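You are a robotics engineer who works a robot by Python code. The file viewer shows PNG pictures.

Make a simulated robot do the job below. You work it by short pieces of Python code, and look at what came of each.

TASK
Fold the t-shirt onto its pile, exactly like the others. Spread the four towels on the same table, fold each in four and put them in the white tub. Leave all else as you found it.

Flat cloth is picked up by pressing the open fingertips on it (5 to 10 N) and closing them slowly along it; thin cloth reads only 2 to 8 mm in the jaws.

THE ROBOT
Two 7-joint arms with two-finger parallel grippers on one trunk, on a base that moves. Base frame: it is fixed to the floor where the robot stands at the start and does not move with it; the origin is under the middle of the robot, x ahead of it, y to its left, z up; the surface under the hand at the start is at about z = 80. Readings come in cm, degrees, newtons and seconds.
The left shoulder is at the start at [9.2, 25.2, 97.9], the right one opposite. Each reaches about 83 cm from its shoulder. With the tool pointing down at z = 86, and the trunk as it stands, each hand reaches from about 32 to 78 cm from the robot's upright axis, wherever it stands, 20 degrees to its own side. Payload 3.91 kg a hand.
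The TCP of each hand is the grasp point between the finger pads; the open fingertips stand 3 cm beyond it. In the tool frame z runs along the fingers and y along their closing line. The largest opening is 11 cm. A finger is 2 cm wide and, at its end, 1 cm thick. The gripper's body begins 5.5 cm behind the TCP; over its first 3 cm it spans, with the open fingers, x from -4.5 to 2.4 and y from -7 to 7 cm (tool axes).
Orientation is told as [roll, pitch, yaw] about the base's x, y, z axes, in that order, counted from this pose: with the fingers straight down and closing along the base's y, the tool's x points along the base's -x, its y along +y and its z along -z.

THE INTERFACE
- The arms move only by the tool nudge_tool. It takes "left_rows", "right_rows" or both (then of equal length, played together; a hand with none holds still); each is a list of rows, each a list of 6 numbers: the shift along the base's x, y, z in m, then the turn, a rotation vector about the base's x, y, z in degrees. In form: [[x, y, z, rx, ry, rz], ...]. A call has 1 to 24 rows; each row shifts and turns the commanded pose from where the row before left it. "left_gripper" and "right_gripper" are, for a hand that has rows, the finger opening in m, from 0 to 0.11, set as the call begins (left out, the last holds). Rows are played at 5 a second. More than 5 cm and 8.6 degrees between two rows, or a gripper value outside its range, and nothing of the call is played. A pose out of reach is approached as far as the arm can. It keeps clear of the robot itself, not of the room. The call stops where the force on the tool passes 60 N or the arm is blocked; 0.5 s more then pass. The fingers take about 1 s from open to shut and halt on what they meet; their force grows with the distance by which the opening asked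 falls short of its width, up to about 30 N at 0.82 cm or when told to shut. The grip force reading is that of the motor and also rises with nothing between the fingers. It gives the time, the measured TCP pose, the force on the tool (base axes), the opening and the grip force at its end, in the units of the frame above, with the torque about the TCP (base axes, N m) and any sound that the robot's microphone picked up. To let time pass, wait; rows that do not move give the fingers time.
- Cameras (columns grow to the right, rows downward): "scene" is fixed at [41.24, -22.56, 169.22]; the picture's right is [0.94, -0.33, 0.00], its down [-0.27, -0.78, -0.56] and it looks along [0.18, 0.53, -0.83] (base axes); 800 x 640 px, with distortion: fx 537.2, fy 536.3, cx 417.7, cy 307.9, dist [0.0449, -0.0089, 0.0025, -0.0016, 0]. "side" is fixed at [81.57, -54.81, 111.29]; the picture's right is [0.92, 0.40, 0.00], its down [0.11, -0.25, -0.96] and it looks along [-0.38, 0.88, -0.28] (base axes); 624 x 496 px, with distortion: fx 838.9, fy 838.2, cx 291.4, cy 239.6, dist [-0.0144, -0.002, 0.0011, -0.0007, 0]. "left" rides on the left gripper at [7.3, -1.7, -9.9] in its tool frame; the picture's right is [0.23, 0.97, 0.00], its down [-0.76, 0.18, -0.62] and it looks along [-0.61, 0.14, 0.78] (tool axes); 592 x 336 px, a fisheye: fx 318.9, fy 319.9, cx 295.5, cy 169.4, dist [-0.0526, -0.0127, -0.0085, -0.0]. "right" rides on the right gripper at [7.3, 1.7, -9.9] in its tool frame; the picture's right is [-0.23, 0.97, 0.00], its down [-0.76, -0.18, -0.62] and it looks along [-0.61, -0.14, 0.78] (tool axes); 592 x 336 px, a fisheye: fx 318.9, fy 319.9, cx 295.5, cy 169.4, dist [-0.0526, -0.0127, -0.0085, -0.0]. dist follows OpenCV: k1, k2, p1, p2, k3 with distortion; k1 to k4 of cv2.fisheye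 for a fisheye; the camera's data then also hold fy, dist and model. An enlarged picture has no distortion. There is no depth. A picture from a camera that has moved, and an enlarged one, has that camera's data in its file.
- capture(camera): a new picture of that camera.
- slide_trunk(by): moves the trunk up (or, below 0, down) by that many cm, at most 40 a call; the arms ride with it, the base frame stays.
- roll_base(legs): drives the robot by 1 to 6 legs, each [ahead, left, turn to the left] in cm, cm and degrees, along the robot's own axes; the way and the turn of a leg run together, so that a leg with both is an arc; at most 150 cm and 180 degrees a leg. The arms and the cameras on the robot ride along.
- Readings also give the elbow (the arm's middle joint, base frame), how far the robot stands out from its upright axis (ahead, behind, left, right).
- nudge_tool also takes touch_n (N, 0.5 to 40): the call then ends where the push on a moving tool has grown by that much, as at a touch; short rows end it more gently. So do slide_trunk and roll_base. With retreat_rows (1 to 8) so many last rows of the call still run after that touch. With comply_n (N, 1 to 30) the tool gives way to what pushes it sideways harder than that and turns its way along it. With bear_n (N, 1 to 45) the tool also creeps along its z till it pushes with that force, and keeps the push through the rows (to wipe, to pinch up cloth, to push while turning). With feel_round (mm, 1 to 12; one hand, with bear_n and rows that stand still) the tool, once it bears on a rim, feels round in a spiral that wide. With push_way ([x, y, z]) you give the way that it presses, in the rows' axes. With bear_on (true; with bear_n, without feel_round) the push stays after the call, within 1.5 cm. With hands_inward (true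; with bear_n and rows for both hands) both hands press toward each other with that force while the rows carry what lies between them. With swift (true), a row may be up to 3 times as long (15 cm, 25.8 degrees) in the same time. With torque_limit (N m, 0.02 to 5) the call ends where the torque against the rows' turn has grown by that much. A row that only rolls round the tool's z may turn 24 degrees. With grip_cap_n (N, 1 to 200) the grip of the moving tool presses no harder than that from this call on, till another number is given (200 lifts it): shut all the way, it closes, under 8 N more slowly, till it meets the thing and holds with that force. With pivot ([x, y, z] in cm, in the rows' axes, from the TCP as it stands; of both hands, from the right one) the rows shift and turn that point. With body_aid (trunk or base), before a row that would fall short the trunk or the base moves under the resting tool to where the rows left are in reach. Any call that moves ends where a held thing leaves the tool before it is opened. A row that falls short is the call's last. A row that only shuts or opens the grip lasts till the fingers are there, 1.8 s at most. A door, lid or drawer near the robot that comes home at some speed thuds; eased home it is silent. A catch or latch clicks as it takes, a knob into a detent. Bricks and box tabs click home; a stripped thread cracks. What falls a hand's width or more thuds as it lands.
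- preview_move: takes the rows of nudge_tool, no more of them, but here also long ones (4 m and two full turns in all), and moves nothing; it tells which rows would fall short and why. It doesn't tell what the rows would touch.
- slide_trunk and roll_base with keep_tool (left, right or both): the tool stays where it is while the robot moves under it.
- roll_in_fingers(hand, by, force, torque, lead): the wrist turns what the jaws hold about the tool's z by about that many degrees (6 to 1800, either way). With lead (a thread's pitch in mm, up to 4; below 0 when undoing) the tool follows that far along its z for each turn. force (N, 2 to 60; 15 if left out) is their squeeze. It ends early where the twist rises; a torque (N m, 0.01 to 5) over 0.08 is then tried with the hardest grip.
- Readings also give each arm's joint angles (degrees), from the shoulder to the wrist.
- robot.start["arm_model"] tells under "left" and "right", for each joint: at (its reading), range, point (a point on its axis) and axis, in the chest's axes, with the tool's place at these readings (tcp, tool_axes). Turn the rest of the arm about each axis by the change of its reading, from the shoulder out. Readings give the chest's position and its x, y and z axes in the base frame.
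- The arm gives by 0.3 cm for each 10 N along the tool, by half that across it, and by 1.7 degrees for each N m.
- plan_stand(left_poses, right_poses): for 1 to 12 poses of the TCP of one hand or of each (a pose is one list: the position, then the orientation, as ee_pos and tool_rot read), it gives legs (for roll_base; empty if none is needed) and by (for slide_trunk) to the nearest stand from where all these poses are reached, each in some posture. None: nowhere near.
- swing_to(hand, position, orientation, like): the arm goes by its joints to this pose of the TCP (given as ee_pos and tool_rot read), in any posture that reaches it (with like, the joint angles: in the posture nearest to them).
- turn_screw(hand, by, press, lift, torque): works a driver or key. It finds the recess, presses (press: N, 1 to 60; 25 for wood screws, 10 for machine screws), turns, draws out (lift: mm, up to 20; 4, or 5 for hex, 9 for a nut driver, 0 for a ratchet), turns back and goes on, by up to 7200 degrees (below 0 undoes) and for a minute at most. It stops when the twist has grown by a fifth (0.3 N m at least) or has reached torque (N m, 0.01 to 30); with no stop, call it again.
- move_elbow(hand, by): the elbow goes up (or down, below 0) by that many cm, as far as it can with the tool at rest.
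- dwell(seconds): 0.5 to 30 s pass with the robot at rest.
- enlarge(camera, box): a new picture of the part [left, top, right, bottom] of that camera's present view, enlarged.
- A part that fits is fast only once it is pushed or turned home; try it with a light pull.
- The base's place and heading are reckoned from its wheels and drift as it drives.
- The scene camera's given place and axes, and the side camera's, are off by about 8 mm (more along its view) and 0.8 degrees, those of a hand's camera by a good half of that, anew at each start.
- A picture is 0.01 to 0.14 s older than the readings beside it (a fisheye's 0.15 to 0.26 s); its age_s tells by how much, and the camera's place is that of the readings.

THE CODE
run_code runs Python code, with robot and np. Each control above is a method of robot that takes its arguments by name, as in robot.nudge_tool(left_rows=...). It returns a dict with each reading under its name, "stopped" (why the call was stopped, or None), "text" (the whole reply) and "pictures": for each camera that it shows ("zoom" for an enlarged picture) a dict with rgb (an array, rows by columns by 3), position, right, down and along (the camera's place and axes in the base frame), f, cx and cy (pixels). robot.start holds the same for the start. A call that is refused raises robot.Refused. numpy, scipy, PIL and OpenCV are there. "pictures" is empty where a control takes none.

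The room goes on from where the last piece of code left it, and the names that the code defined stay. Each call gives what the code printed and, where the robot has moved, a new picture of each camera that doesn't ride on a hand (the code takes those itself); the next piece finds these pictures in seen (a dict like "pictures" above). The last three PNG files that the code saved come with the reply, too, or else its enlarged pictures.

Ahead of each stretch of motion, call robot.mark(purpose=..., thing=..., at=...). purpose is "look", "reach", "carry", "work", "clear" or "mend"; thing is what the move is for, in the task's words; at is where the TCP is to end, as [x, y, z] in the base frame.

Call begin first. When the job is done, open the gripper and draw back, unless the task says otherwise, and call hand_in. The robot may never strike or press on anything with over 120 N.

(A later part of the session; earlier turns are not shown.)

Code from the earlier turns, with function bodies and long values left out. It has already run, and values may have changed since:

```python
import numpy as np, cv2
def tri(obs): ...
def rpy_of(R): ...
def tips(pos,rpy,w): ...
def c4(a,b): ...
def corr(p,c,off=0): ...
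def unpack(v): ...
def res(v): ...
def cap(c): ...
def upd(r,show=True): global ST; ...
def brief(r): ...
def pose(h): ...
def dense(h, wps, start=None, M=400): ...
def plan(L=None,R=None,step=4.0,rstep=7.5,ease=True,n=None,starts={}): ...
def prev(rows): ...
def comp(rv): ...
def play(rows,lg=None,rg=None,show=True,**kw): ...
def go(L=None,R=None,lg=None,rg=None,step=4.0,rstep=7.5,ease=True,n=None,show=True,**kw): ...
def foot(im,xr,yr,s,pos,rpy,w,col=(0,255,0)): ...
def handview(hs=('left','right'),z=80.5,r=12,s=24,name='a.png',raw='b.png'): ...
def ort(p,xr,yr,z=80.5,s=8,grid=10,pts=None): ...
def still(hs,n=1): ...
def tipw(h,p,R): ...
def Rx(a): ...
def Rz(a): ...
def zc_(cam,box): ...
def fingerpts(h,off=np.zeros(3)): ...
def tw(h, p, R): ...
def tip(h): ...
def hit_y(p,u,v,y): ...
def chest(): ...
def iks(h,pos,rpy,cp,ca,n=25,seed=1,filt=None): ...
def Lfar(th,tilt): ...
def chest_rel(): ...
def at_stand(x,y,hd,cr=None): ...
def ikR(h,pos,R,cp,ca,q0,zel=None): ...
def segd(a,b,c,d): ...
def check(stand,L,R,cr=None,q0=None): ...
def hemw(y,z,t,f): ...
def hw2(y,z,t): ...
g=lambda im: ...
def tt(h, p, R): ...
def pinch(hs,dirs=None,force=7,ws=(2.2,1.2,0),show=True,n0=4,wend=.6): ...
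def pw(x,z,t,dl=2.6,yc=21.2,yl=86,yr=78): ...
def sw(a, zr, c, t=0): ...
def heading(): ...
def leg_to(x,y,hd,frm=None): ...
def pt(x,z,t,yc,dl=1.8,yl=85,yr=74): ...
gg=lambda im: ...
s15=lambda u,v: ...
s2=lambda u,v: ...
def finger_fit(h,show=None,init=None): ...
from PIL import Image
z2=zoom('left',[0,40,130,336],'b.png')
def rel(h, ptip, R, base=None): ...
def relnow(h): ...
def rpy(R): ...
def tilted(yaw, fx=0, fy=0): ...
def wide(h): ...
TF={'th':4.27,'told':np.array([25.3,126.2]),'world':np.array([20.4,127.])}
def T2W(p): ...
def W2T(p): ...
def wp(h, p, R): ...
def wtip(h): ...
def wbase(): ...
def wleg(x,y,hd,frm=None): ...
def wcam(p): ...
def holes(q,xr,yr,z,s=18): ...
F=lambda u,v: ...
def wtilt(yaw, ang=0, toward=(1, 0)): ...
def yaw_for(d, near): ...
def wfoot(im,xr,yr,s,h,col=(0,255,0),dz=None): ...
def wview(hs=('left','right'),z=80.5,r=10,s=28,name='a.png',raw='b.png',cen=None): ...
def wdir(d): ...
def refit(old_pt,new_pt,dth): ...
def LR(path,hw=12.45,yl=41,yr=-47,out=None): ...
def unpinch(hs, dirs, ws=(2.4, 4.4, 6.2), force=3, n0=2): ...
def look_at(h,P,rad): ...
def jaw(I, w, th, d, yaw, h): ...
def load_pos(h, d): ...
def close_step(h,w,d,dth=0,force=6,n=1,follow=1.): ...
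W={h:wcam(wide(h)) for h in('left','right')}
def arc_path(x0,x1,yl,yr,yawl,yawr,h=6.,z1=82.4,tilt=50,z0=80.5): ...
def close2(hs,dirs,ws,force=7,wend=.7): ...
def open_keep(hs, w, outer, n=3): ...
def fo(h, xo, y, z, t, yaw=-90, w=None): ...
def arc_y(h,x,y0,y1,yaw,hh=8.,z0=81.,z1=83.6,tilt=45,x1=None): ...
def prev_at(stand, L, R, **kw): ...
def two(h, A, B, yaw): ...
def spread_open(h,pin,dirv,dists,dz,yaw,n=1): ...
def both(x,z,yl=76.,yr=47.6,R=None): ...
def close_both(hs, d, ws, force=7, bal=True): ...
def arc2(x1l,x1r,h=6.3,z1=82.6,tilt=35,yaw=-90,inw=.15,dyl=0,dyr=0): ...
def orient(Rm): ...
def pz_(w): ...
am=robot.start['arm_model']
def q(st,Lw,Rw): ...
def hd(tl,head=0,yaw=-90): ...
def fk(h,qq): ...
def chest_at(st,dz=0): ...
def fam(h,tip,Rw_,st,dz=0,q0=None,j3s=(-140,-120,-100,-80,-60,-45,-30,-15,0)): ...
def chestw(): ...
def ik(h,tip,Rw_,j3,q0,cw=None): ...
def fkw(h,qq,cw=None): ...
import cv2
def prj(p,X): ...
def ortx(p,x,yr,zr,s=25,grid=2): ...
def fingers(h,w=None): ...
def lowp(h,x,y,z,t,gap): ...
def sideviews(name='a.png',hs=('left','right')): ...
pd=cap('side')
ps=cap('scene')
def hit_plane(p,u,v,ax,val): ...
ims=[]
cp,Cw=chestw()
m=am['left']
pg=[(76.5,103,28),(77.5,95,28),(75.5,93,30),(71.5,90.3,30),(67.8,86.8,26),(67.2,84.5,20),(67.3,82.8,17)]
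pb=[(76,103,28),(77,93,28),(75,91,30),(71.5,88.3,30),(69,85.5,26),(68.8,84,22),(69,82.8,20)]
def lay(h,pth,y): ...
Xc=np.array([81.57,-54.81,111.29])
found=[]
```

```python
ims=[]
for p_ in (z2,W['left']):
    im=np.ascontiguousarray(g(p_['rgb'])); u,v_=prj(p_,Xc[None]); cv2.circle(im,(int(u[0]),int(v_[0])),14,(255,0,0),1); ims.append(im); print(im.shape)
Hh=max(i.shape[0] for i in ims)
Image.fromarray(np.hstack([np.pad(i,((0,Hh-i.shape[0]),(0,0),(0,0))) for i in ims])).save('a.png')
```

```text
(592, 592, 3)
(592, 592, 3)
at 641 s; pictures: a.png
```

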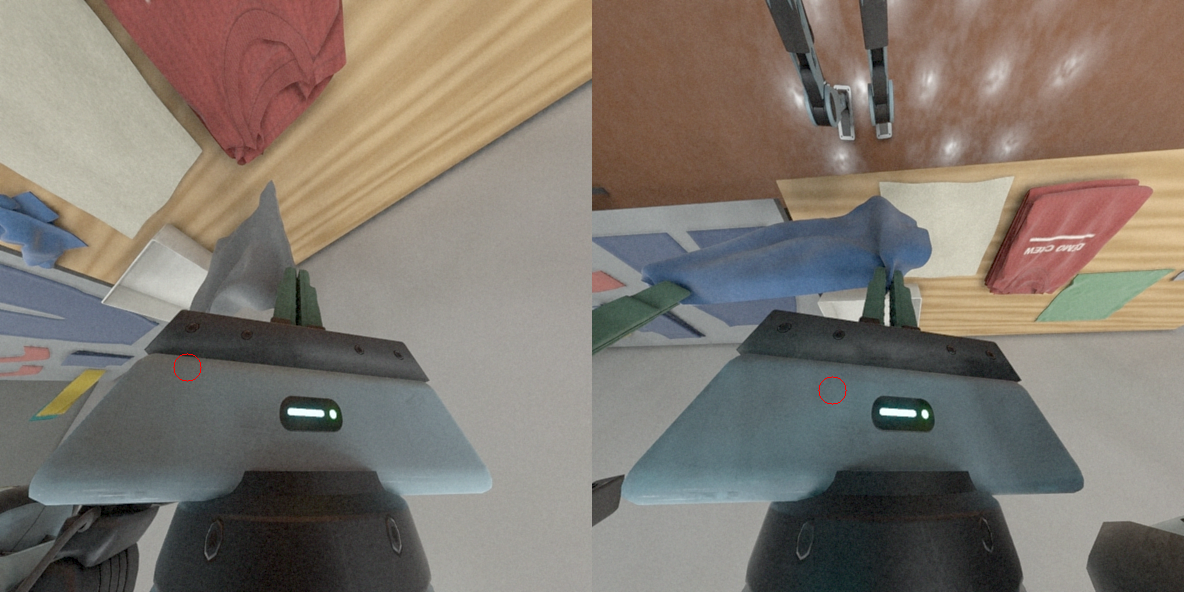

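```python
robot.mark(purpose="carry",thing="grey towel and blue towel",at=W2T(np.array([67,-40,85.6])).tolist())
leg=wleg(2,-35,-3); print(leg)
r=robot.roll_base(legs=[leg]); upd(r)
print(wbase(),wtip('left'),wtip('right'))
pl=wcam(cap('left')); pr=wcam(cap('right'))
ims=[g(ort(p_,(46,92),(-68,-10),90.,10,grid=5)) for p_ in (pl,pr)]
Image.fromarray(np.hstack(ims)).save('a.png')
Image.fromarray(np.hstack([g(p_['rgb'][::-1,::-1]) for p_ in(pl,pr)])).save('b.png')
```

```text
[42.71436563474223, -108.84216574089521, -1.7199999999999998]
t 650.6 stopped: None
  left [54.37, -38.94, 110.03] [25.2, 0.2, -102.8] F [0.1, -0.4, 0.2] w 0.99 g 30.6 el [38.09, -10.69, 113.9]
  right [48.15, -66.18, 110.54] [-24.8, 0.0, 77.1] F [-0.2, 0.5, -0.4] w 0.99 g 29.9 el [21.3, -81.6, 110.69]
   stops so far: 1
[  0.22 -36.98  -7.38] [ 63.33 -31.05 107.52] [ 60.37 -58.85 107.52]
at 651 s; pictures: scene, side, a.png, b.png
```

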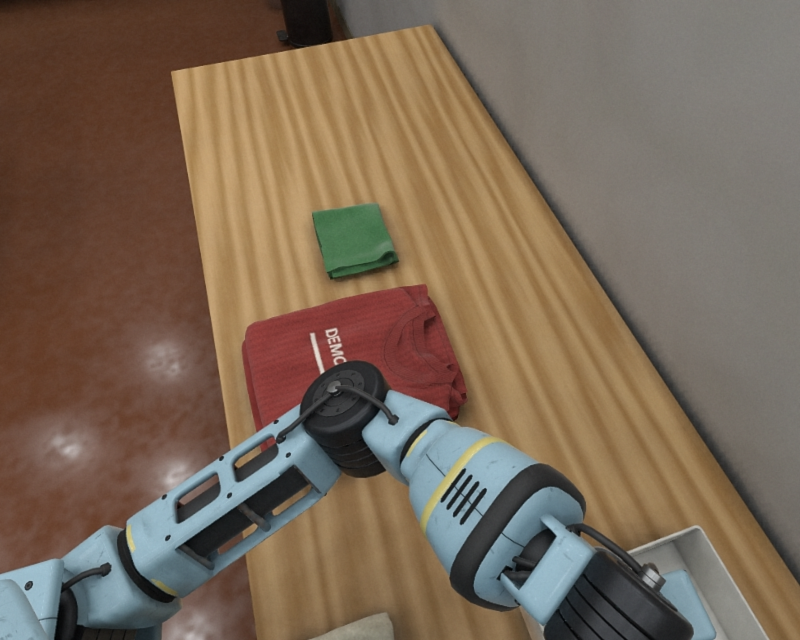

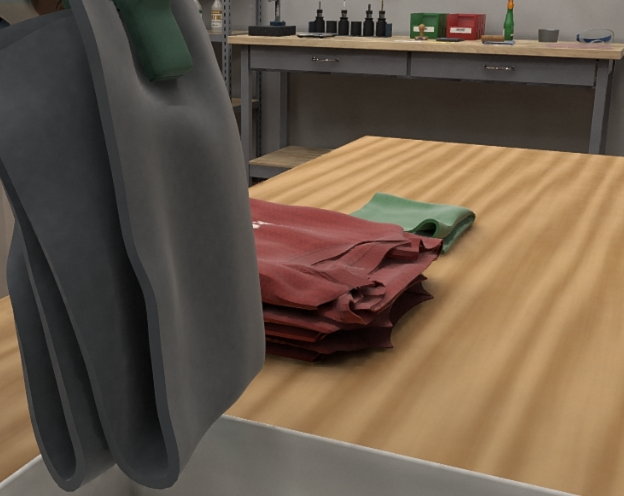

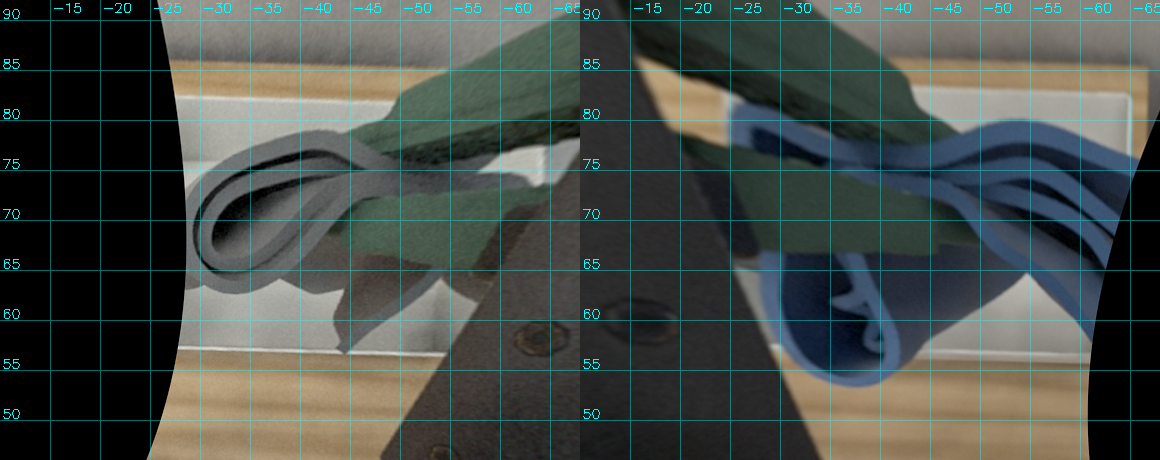

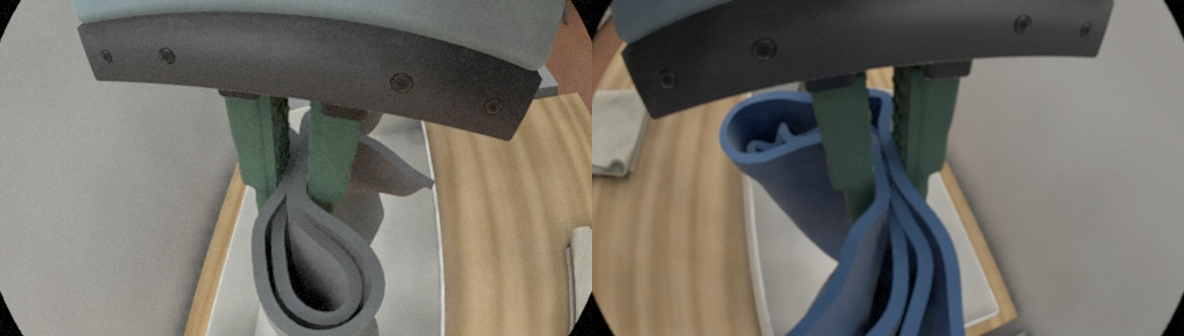

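```python
refit((69.6,-44.8),(70,-40.2),1.5)
print(wbase(),wtip('left'),wtip('right'))
pl=wcam(cap('left')); pr=wcam(cap('right')); pd=cap('side')
rim=np.array([[x,y,90] for x in (57,83) for y in np.arange(-60.5,-19.8,2.03)]+[[x,y,90] for y in (-60.5,-19.9) for x in np.arange(57,83.1,2)])
def overlay(p_,pts,sc=2,flip=False,cols=None):
    im=np.ascontiguousarray(cv2.resize(g(p_['rgb']),None,fx=sc,fy=sc,interpolation=cv2.INTER_CUBIC))
    for P_,c in zip(pts,cols or [(255,0,0),(0,255,0),(0,0,255)]):
        u,v=prj(p_,P_)
        for a,b in zip(u,v):
            if 0<=a<2000 and 0<=b<2000: cv2.circle(im,(int((a+.5)*sc),int((b+.5)*sc)),2,c,-1)
    return im[::-1,::-1] if flip else im
Image.fromarray(np.vstack([overlay(p_,[rim],2,True) for p_ in(pl,pr)])).save('a.png')
Image.fromarray(overlay(pd,[rim,fingers('left')],1.5)).save('b.png')
```

```text
[  0.44 -34.2   -5.88] [ 63.37 -26.62 107.52] [ 61.14 -54.48 107.52]
at 654 s; pictures: a.png, b.png
```

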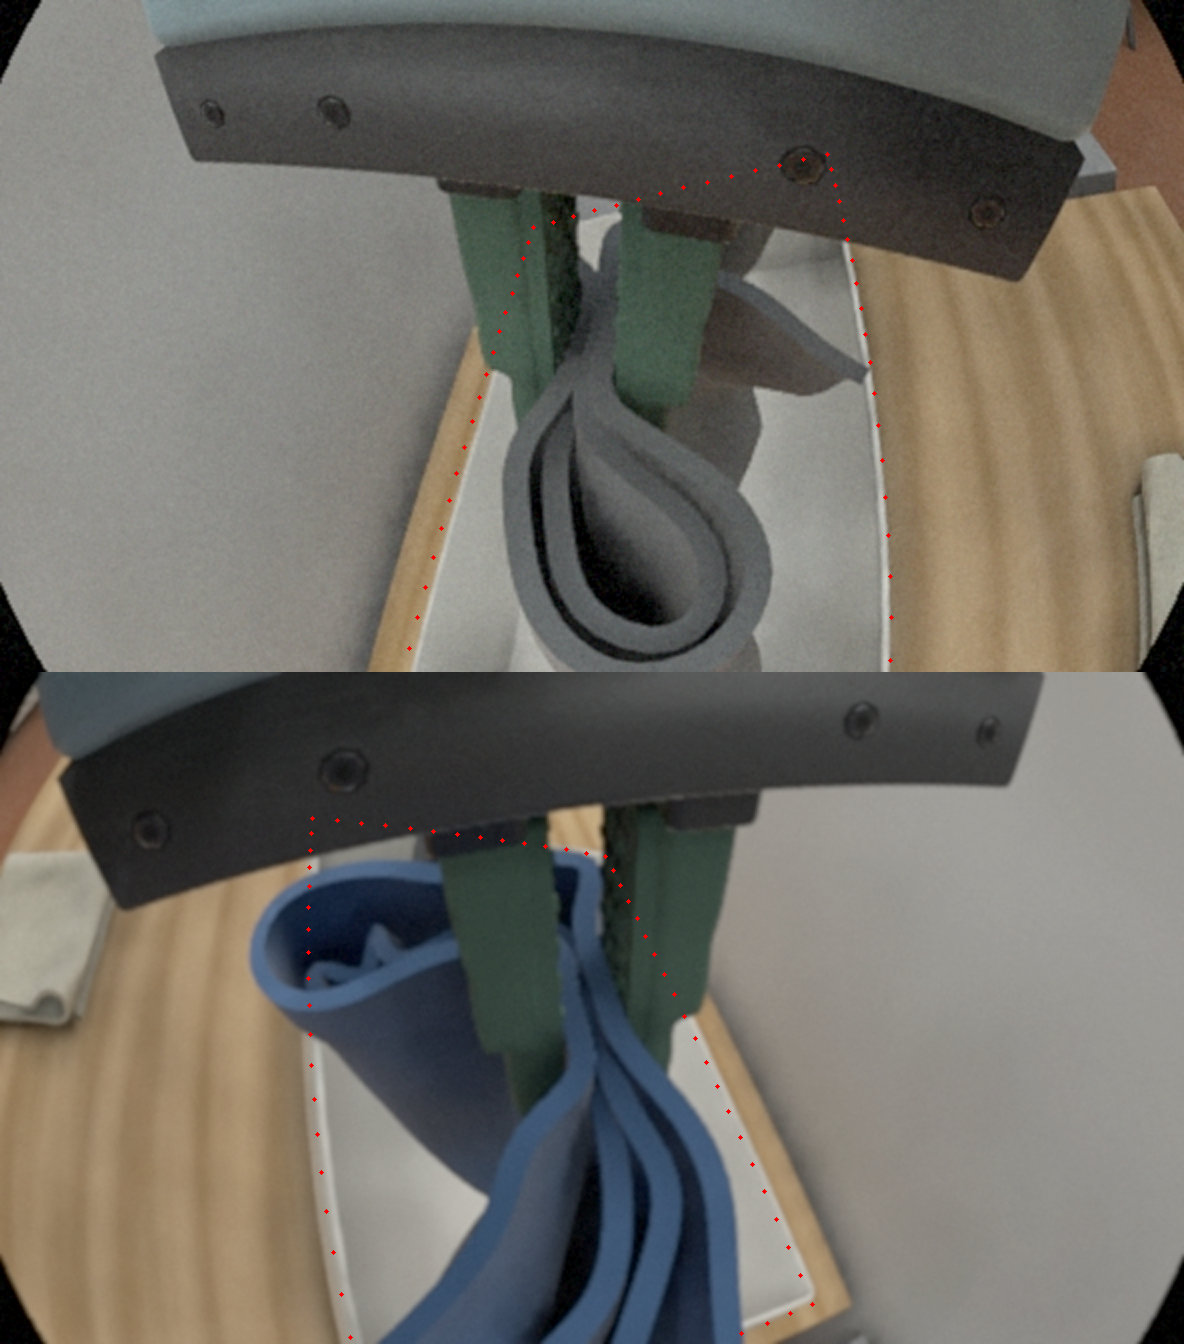

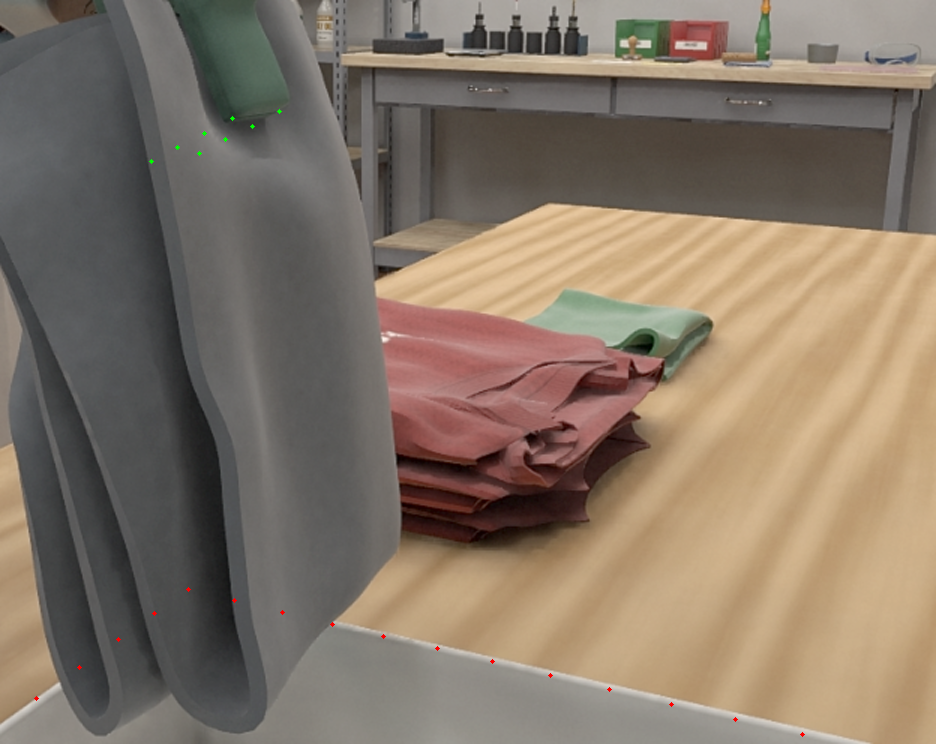

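```python
def layp(h,pth): return [wp(h,[x,y,z],tilted(-90 if h=='left' else 90,t)) for x,y,z,t in pth]
pb1=[(68.5,-48.5,104.5,28),(75,-46.8,98.5,33),(76,-46.5,93.5,34),(74.3,-47,91,33),(71.5,-48,88.6,31)]
pb2=[(69,-49.3,85.8,26),(68.8,-49.8,84,22),(69,-49.9,82.8,20)]
r=prev(plan(None,layp('right',pb1+pb2)))
def tubview(h,name='a.png'):
    p_=wcam(cap(h)); Image.fromarray(overlay(p_,[rim],2,True)).save(name); return p_
if 'every row' in r['text']:
    robot.mark(purpose="carry",thing="blue towel",at=layp('right',pb2)[-1][0].tolist())
    go(None,layp('right',pb1),step=2.2)
    tubview('right'); tubview('left','b.png'); print(wtip('right'))
```

```text
preview: every row is in reach
t 657.5 stopped: None
  left [54.36, -39.03, 110.04] [25.2, 0.3, -102.8] F [0.0, -0.7, 0.0] w 0.99 g 30.1 el [38.19, -10.79, 113.78]
  right [58.98, -61.42, 91.49] [-31.0, -0.2, 81.5] F [0.2, 0.4, -0.5] w 0.99 g 29.5 el [23.6, -76.51, 103.09]
   right joints allow a turn about the tool's z of: [250.0, -130.0] | stops so far: 1
[ 71.46 -48.1   88.62]
at 658 s; pictures: scene, side, a.png, b.png
```

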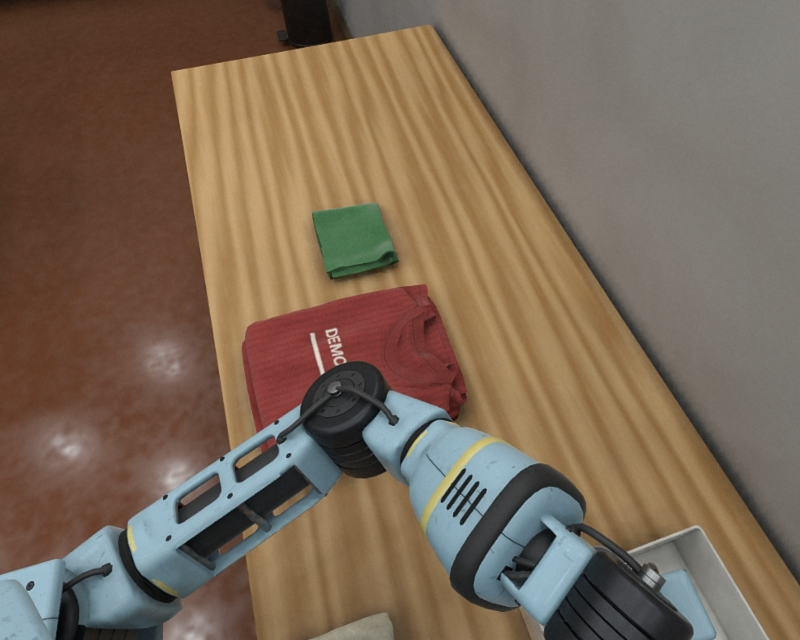

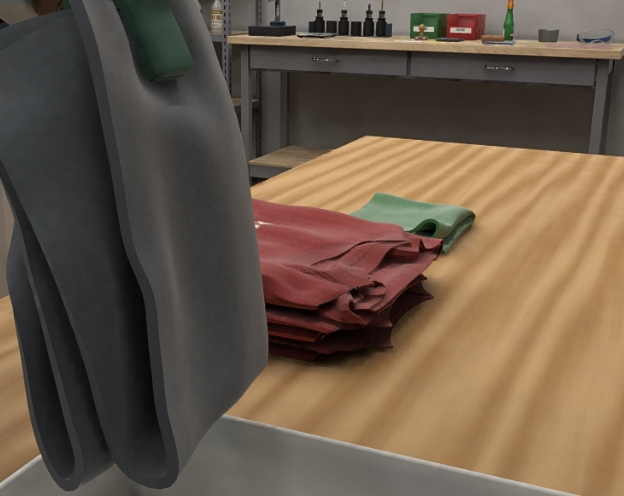

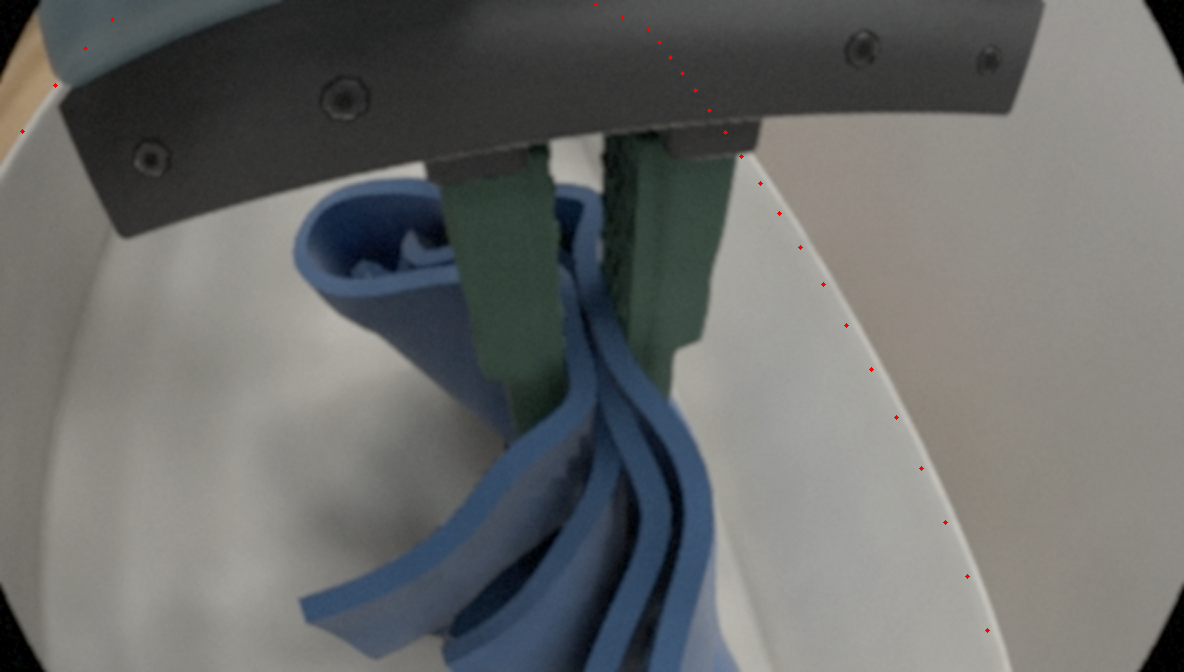

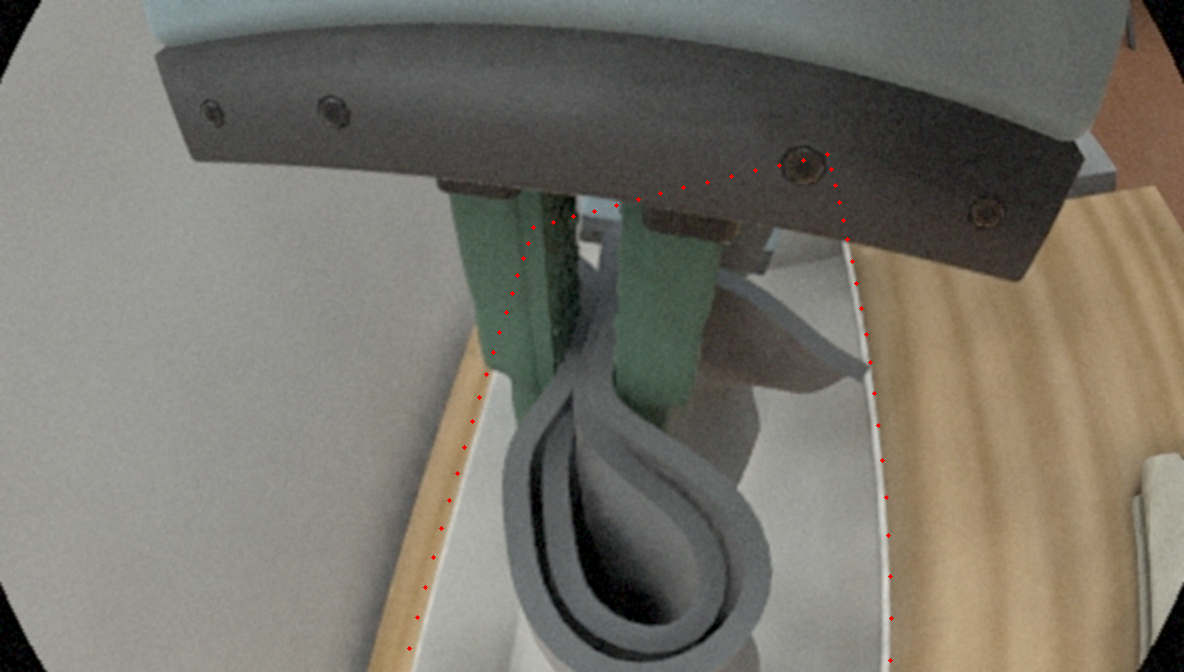

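```python
Rw=layp('right',[(71,-48.6,87,21),(70.3,-49.4,85.2,12)])
r=prev(plan(None,Rw))
if 'every row' in r['text']:
    go(None,Rw,step=1.2,rstep=4.5)
    pr=tubview('right'); print(wtip('right'),pr['position'])
```

```text
preview: every row is in reach
t 659.5 stopped: None
  left [54.37, -39.01, 110.04] [25.2, 0.2, -102.9] F [0.4, -0.4, -0.2] w 0.99 g 29.8 el [38.19, -10.79, 113.78]
  right [58.62, -62.53, 88.45] [-11.9, 0.2, 81.9] F [0.1, 0.2, 0.2] w 0.99 g 29.4 el [25.4, -71.19, 104.4]
   right joints allow a turn about the tool's z of: [240.0, -110.0] | stops so far: 1
[ 70.34 -49.26  85.21] [ 66.38 -56.55  96.85]
at 660 s; pictures: scene, side, a.png
```

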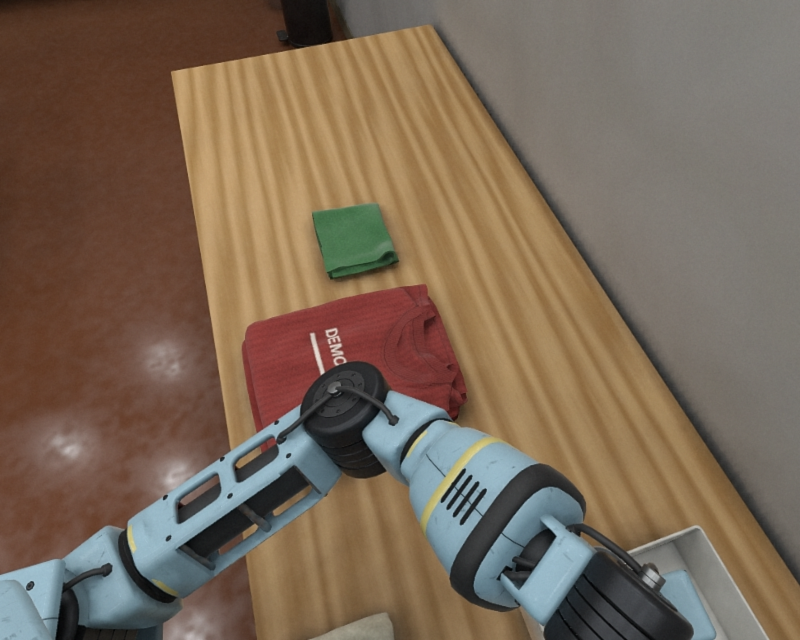

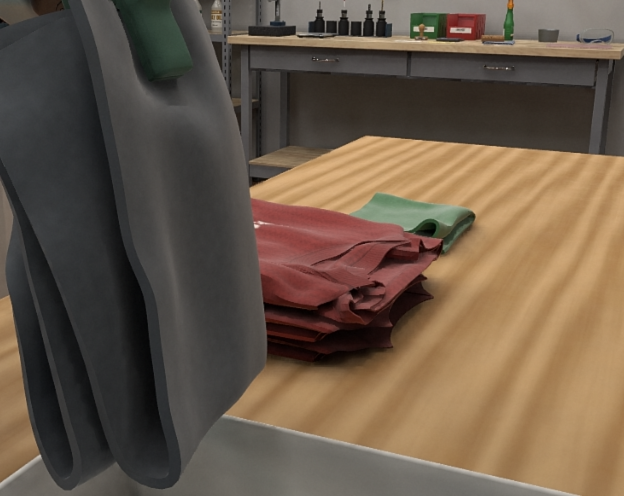

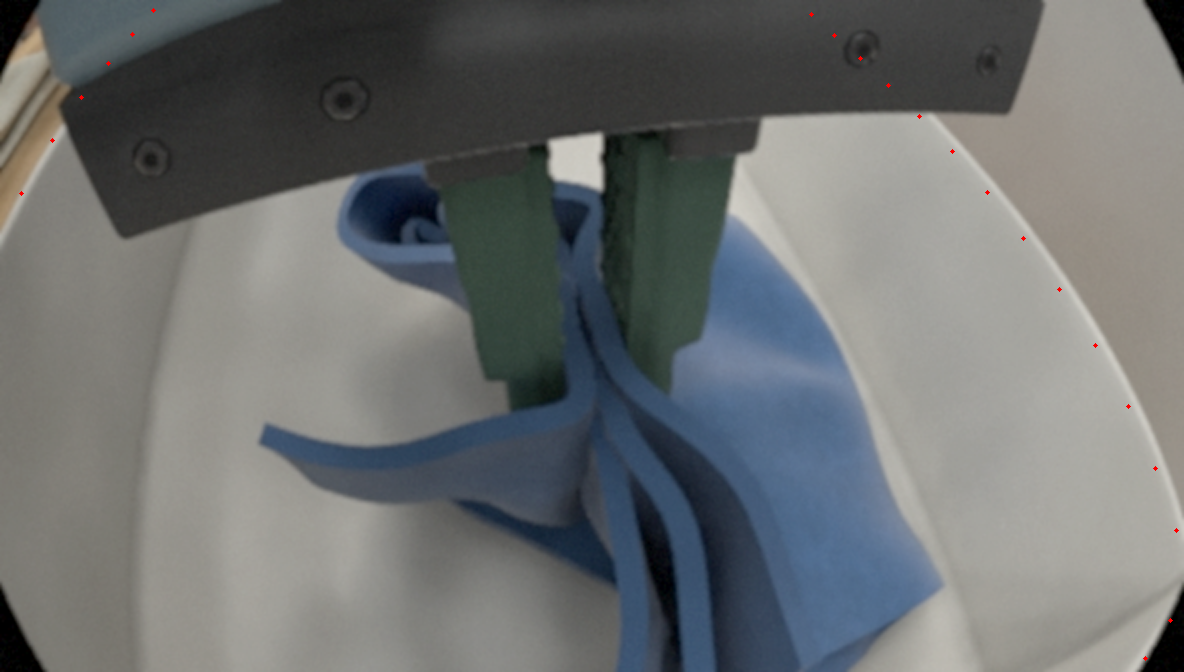

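```python
def rayf(p_,U,V,sc=2):
    u=591-(U/sc-.5); v=335-(V/sc-.5); x=(u-p_['cx'])/p_['f']; y=(v-p_['cy'])/p_['fy']; td=np.hypot(x,y); k=p_['dist']; th=td
    for _ in range(20): th=td/(1+k[0]*th**2+k[1]*th**4+k[2]*th**6+k[3]*th**8)
    return np.sin(th)*(x*np.array(p_['right'])+y*np.array(p_['down']))/td+np.cos(th)*np.array(p_['along'])
o=np.array(pr['position'])
for nm,(U,V) in dict(corner=(265,435),edge_mid=(400,460),at_finger=(570,410),side1=(380,500),side2=(455,500),side3=(615,580),farcorner=(940,585),farleft=(735,217),tube=(345,215),topcorner=(805,665)).items():
    d=rayf(pr,U,V); print(nm,[ (o+d*(z-o[2])/d[2]).round(1).tolist() for z in (88,86,84,82,80.6)])
Image.fromarray(g(ort(pr,(56,84),(-62,-34),82,24,grid=2))).save('a.png')
z=robot.enlarge(camera='right',box=[200,0,500,200])['pictures']['zoom']; Image.fromarray(g(z['rgb'][::-1,::-1])).save('b.png')
```

```text
corner [[64.0, -51.2, 88.0], [63.4, -50.0, 86.0], [62.9, -48.8, 84.0], [62.3, -47.6, 82.0], [61.9, -46.7, 80.6]]
edge_mid [[66.2, -51.8, 88.0], [66.2, -50.7, 86.0], [66.1, -49.6, 84.0], [66.1, -48.5, 82.0], [66.1, -47.8, 80.6]]
at_finger [[69.1, -51.1, 88.0], [69.7, -49.8, 86.0], [70.3, -48.6, 84.0], [71.0, -47.4, 82.0], [71.4, -46.5, 80.6]]
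side1 [[65.8, -52.4, 88.0], [65.7, -51.5, 86.0], [65.6, -50.6, 84.0], [65.5, -49.6, 82.0], [65.4, -49.0, 80.6]]
side2 [[67.0, -52.5, 88.0], [67.1, -51.6, 86.0], [67.3, -50.7, 84.0], [67.4, -49.8, 82.0], [67.5, -49.2, 80.6]]
side3 [[69.1, -54.1, 88.0], [69.8, -53.6, 86.0], [70.4, -53.0, 84.0], [71.0, -52.5, 82.0], [71.5, -52.1, 80.6]]
farcorner [[75.2, -55.8, 88.0], [77.1, -55.7, 86.0], [79.1, -55.5, 84.0], [81.1, -55.4, 82.0], [82.5, -55.3, 80.6]]
farleft [[74.4, -46.0, 88.0], [76.2, -43.6, 86.0], [78.0, -41.2, 84.0], [79.8, -38.9, 82.0], [81.1, -37.2, 80.6]]
tube [[65.2, -45.9, 88.0], [64.9, -43.5, 86.0], [64.7, -41.1, 84.0], [64.4, -38.7, 82.0], [64.2, -37.0, 80.6]]
topcorner [[71.8, -56.2, 88.0], [73.0, -56.2, 86.0], [74.2, -56.1, 84.0], [75.4, -56.0, 82.0], [76.3, -56.0, 80.6]]
at 661 s; pictures: a.png, b.png
```

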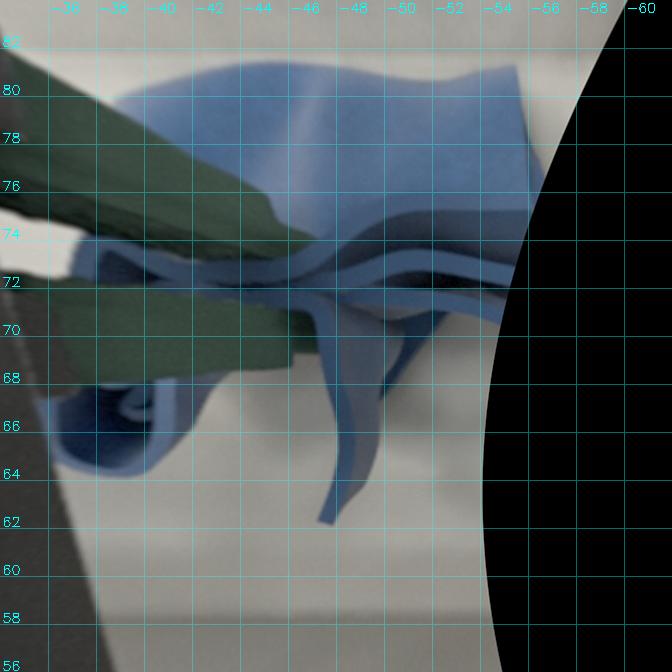

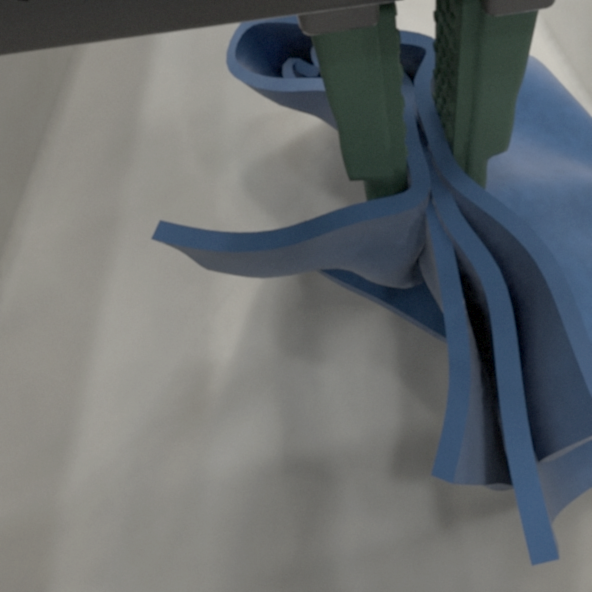

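```python
def lay1(h,x,y,z,t,dyaw=0): return wp(h,[x,y,z],Rz(dyaw)@tilted(-90 if h=='left' else 90,t))
def clear_near(w,gap=1.):
    # least distance of the rail/body corners from the tub's near wall (inner top edge) and the camera's place
    Rw_=Rz(TF['th'])@w[1]; c=T2W(w[0]); out=[]
    for zz in np.arange(-5.5,-14,-.5):
        for yy in(-5.6,5.6):
            for xx in(-4.5,2.4):
                X_=c+Rw_@[xx,yy,zz]; dx=X_[0]-57.5; dz=X_[2]-90.2
                out.append(max(dx,dz) if min(dx,dz)<0 else np.hypot(dx,dz))
    return round(min(out),1)
Rw=[lay1('right',68.3,-48.4,86,22,5),lay1('right',66,-46.8,86.6,30,10)]
print([clear_near(w) for w in Rw])
def sharp(h,name='b.png',box=[120,0,500,260]):
    z=robot.enlarge(camera=h,box=box)['pictures']['zoom']; Image.fromarray(g(z['rgb'][::-1,::-1])).resize((888,888),Image.BICUBIC).save(name); return wcam(z)
r=prev(plan(None,Rw))
if 'every row' in r['text']:
    go(None,Rw,step=1.3,rstep=4.5)
    pr=tubview('right'); zr=sharp('right'); print(wtip('right'),pr['position'])
```

```text
[np.float64(2.8), np.float64(1.3)]
preview: every row is in reach
t 662.6 stopped: None
  left [54.37, -39.02, 110.04] [25.2, 0.2, -102.9] F [0.4, -0.4, 0.0] w 0.99 g 30.3 el [38.21, -10.69, 113.79]
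  right [53.71, -59.68, 89.4] [-30.0, -0.1, 91.9] F [0.5, 0.5, -0.2] w 0.99 g 30.4 el [21.31, -80.1, 100.9]
   right joints allow a turn about the tool's z of: [260.0, -140.0] | stops so far: 1
[ 65.92 -46.88  86.5 ] [ 59.99 -55.34  96.3 ]
at 664 s; pictures: scene, side, a.png, b.png
```

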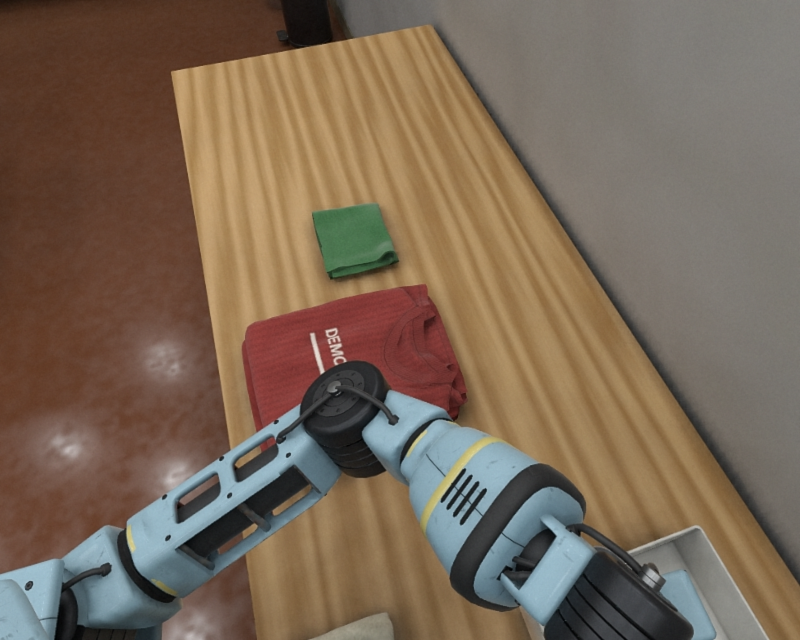

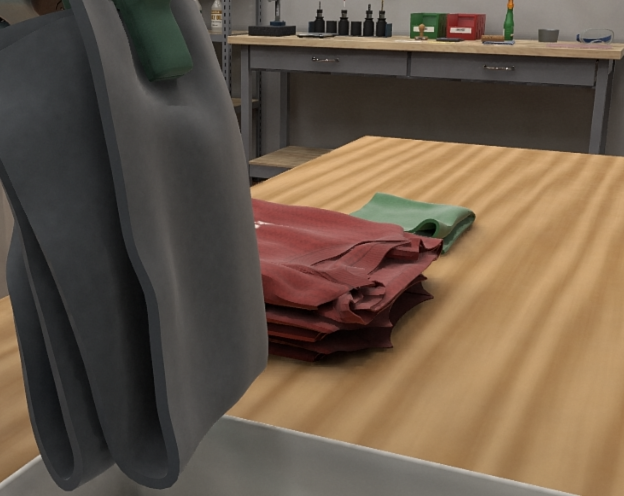

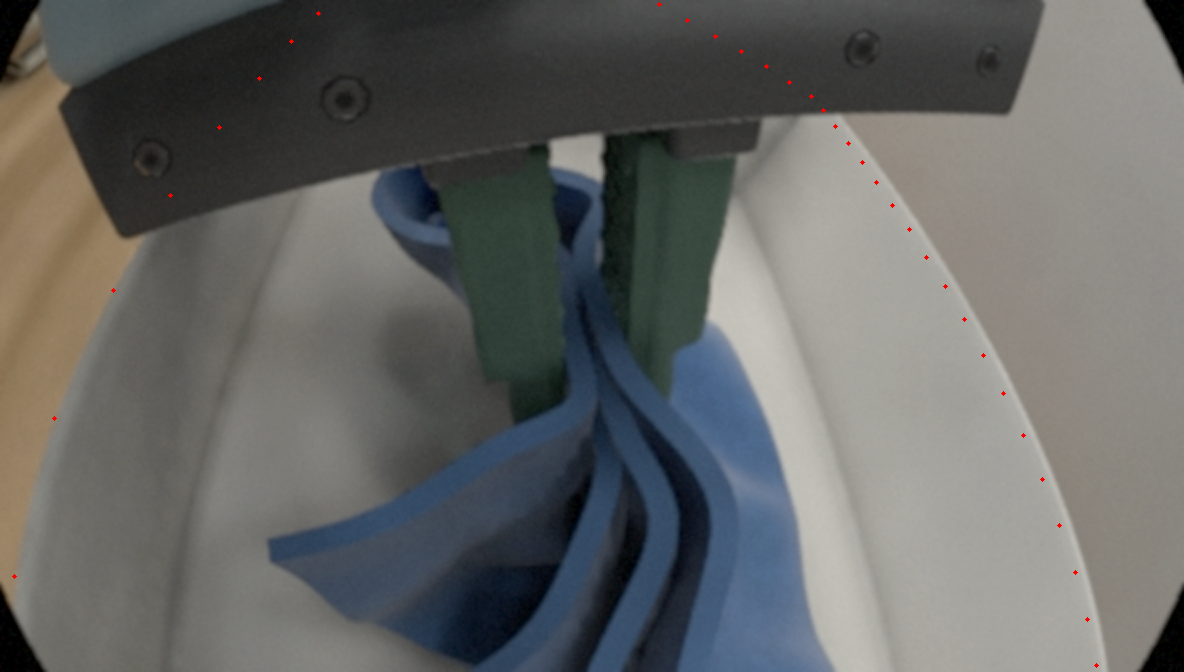

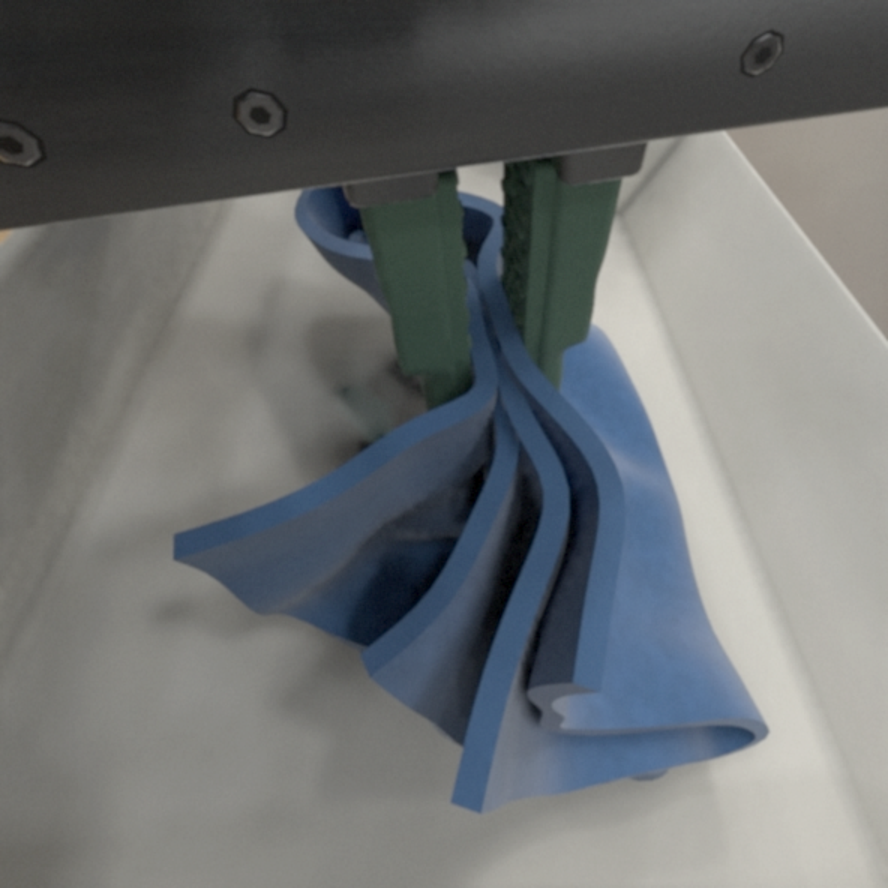

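```python
Rw=[lay1('right',67.4,-46.6,84.3,26,7),lay1('right',68.8,-46.8,82.6,25,3)]
print([clear_near(w) for w in Rw])
r=prev(plan(None,Rw))
if 'every row' in r['text']:
    go(None,Rw,step=1.2,rstep=4.5,touch_n=6)
    zr=sharp('right'); print(wtip('right'))
    pr=wcam(cap('right')); Image.fromarray(g(ort(zr,(56,84),(-62,-34),82,24,grid=2))).save('a.png')
```

```text
[np.float64(0.4), np.float64(1.4)]
preview: every row is in reach
t 666.2 stopped: None
  left [54.32, -39.0, 110.07] [25.2, 0.2, -102.9] F [0.1, -0.3, -0.2] w 0.99 g 29.7 el [38.21, -10.69, 113.79]
  right [56.8, -59.82, 85.88] [-25.5, 0.1, 84.8] F [-1.5, 1.0, 4.4] w 0.99 g 30.1 el [23.11, -76.1, 100.41]
   right joints allow a turn about the tool's z of: [250.0, -130.0] | stops so far: 1
[ 68.82 -46.77  82.87]
at 666 s; pictures: scene, side, b.png, a.png
```

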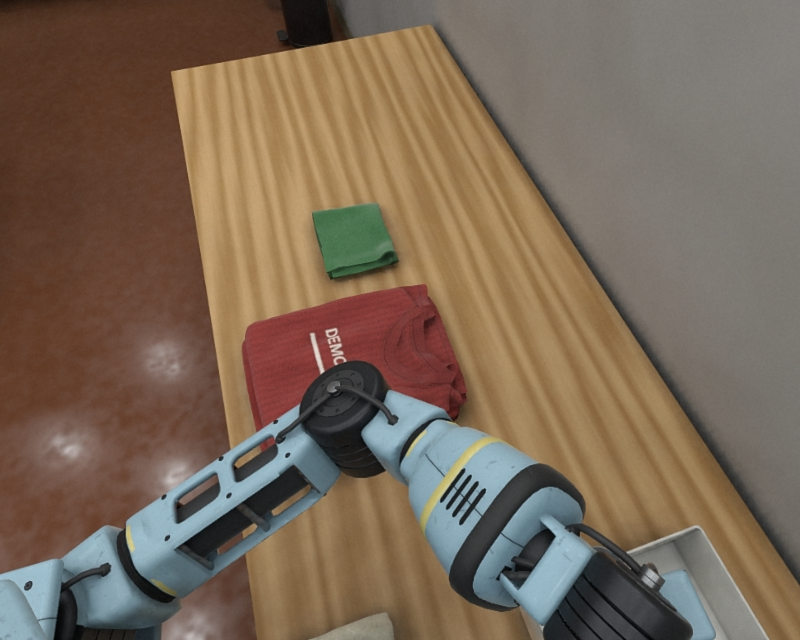

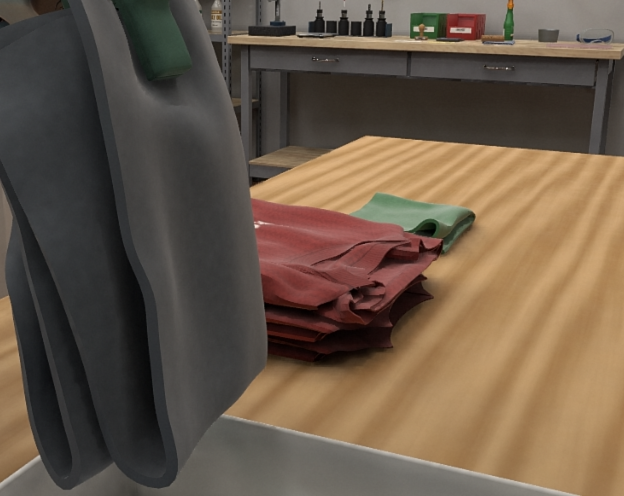

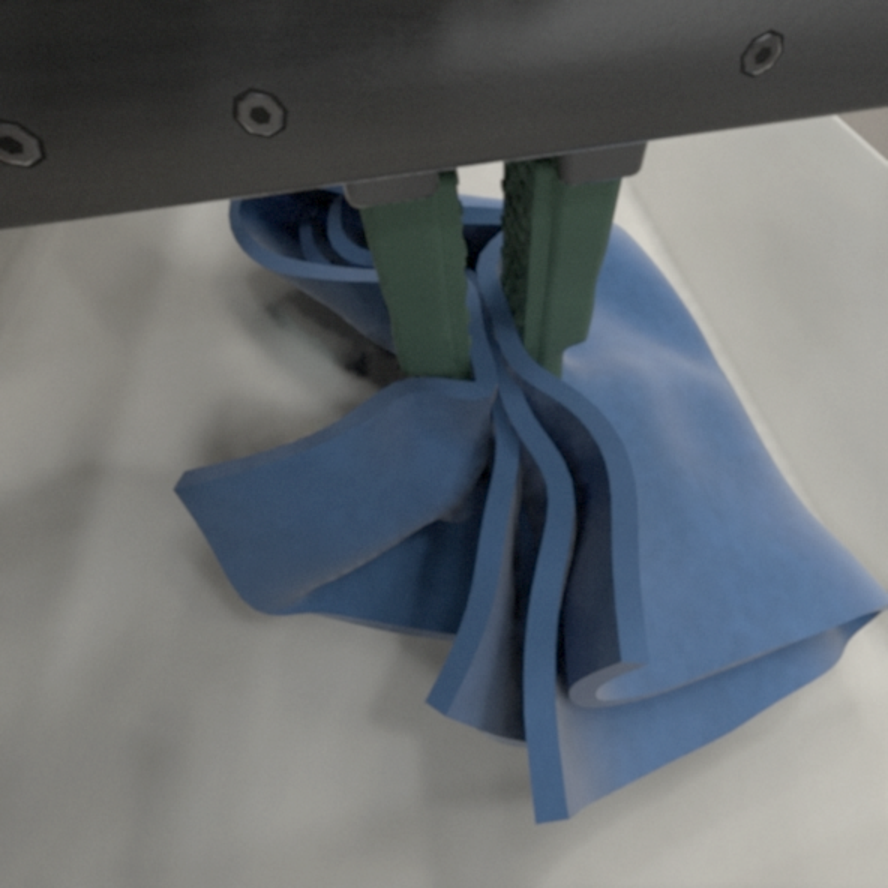

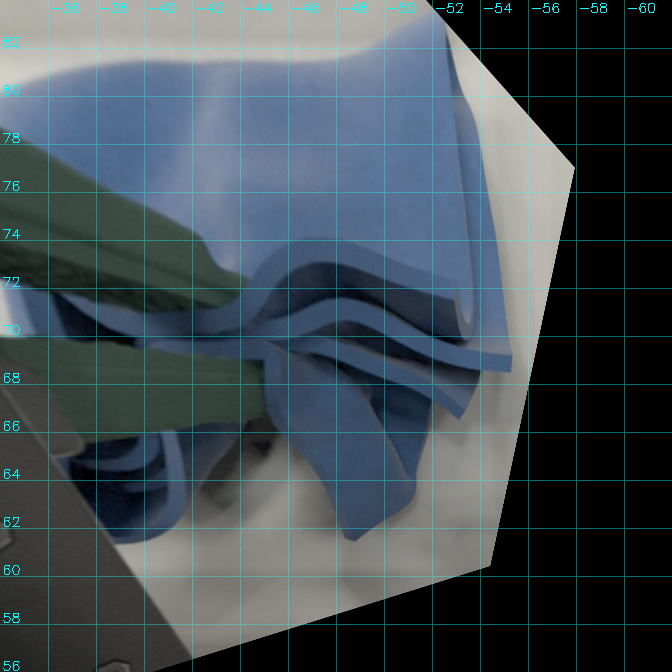

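```python
robot.mark(purpose="clear",thing="blue towel",at=W2T(np.array([67,-47,90.])).tolist())
Rw=[lay1('right',68.3,-46.8,83.9,24,2),lay1('right',67.2,-46.8,85.5,22,1),lay1('right',66.6,-46.8,87.6,18,0)]
print([clear_near(w) for w in Rw])
rows=plan(None,Rw,step=1.0,rstep=4.5)
play(rows,rg=4.5)
zr=sharp('right'); print(wtip('right'))
Image.fromarray(g(ort(zr,(56,84),(-62,-34),82,24,grid=2))).save('a.png')
```

```text
[np.float64(1.7), np.float64(1.9), np.float64(4.2)]
t 668.1 stopped: None
  left [54.36, -39.02, 110.05] [25.2, 0.3, -102.9] F [-0.2, -0.4, 0.0] w 0.99 g 29.9 el [38.21, -10.69, 113.79]
  right [55.0, -59.52, 90.58] [-17.8, 0.1, 81.7] F [0.2, 0.1, 0.1] w 4.49 g 0.1 el [23.92, -75.4, 102.98]
   right joints allow a turn about the tool's z of: [250.0, -130.0] | stops so far: 1
[ 66.62 -46.81  87.42]
at 668 s; pictures: scene, side, b.png, a.png
```

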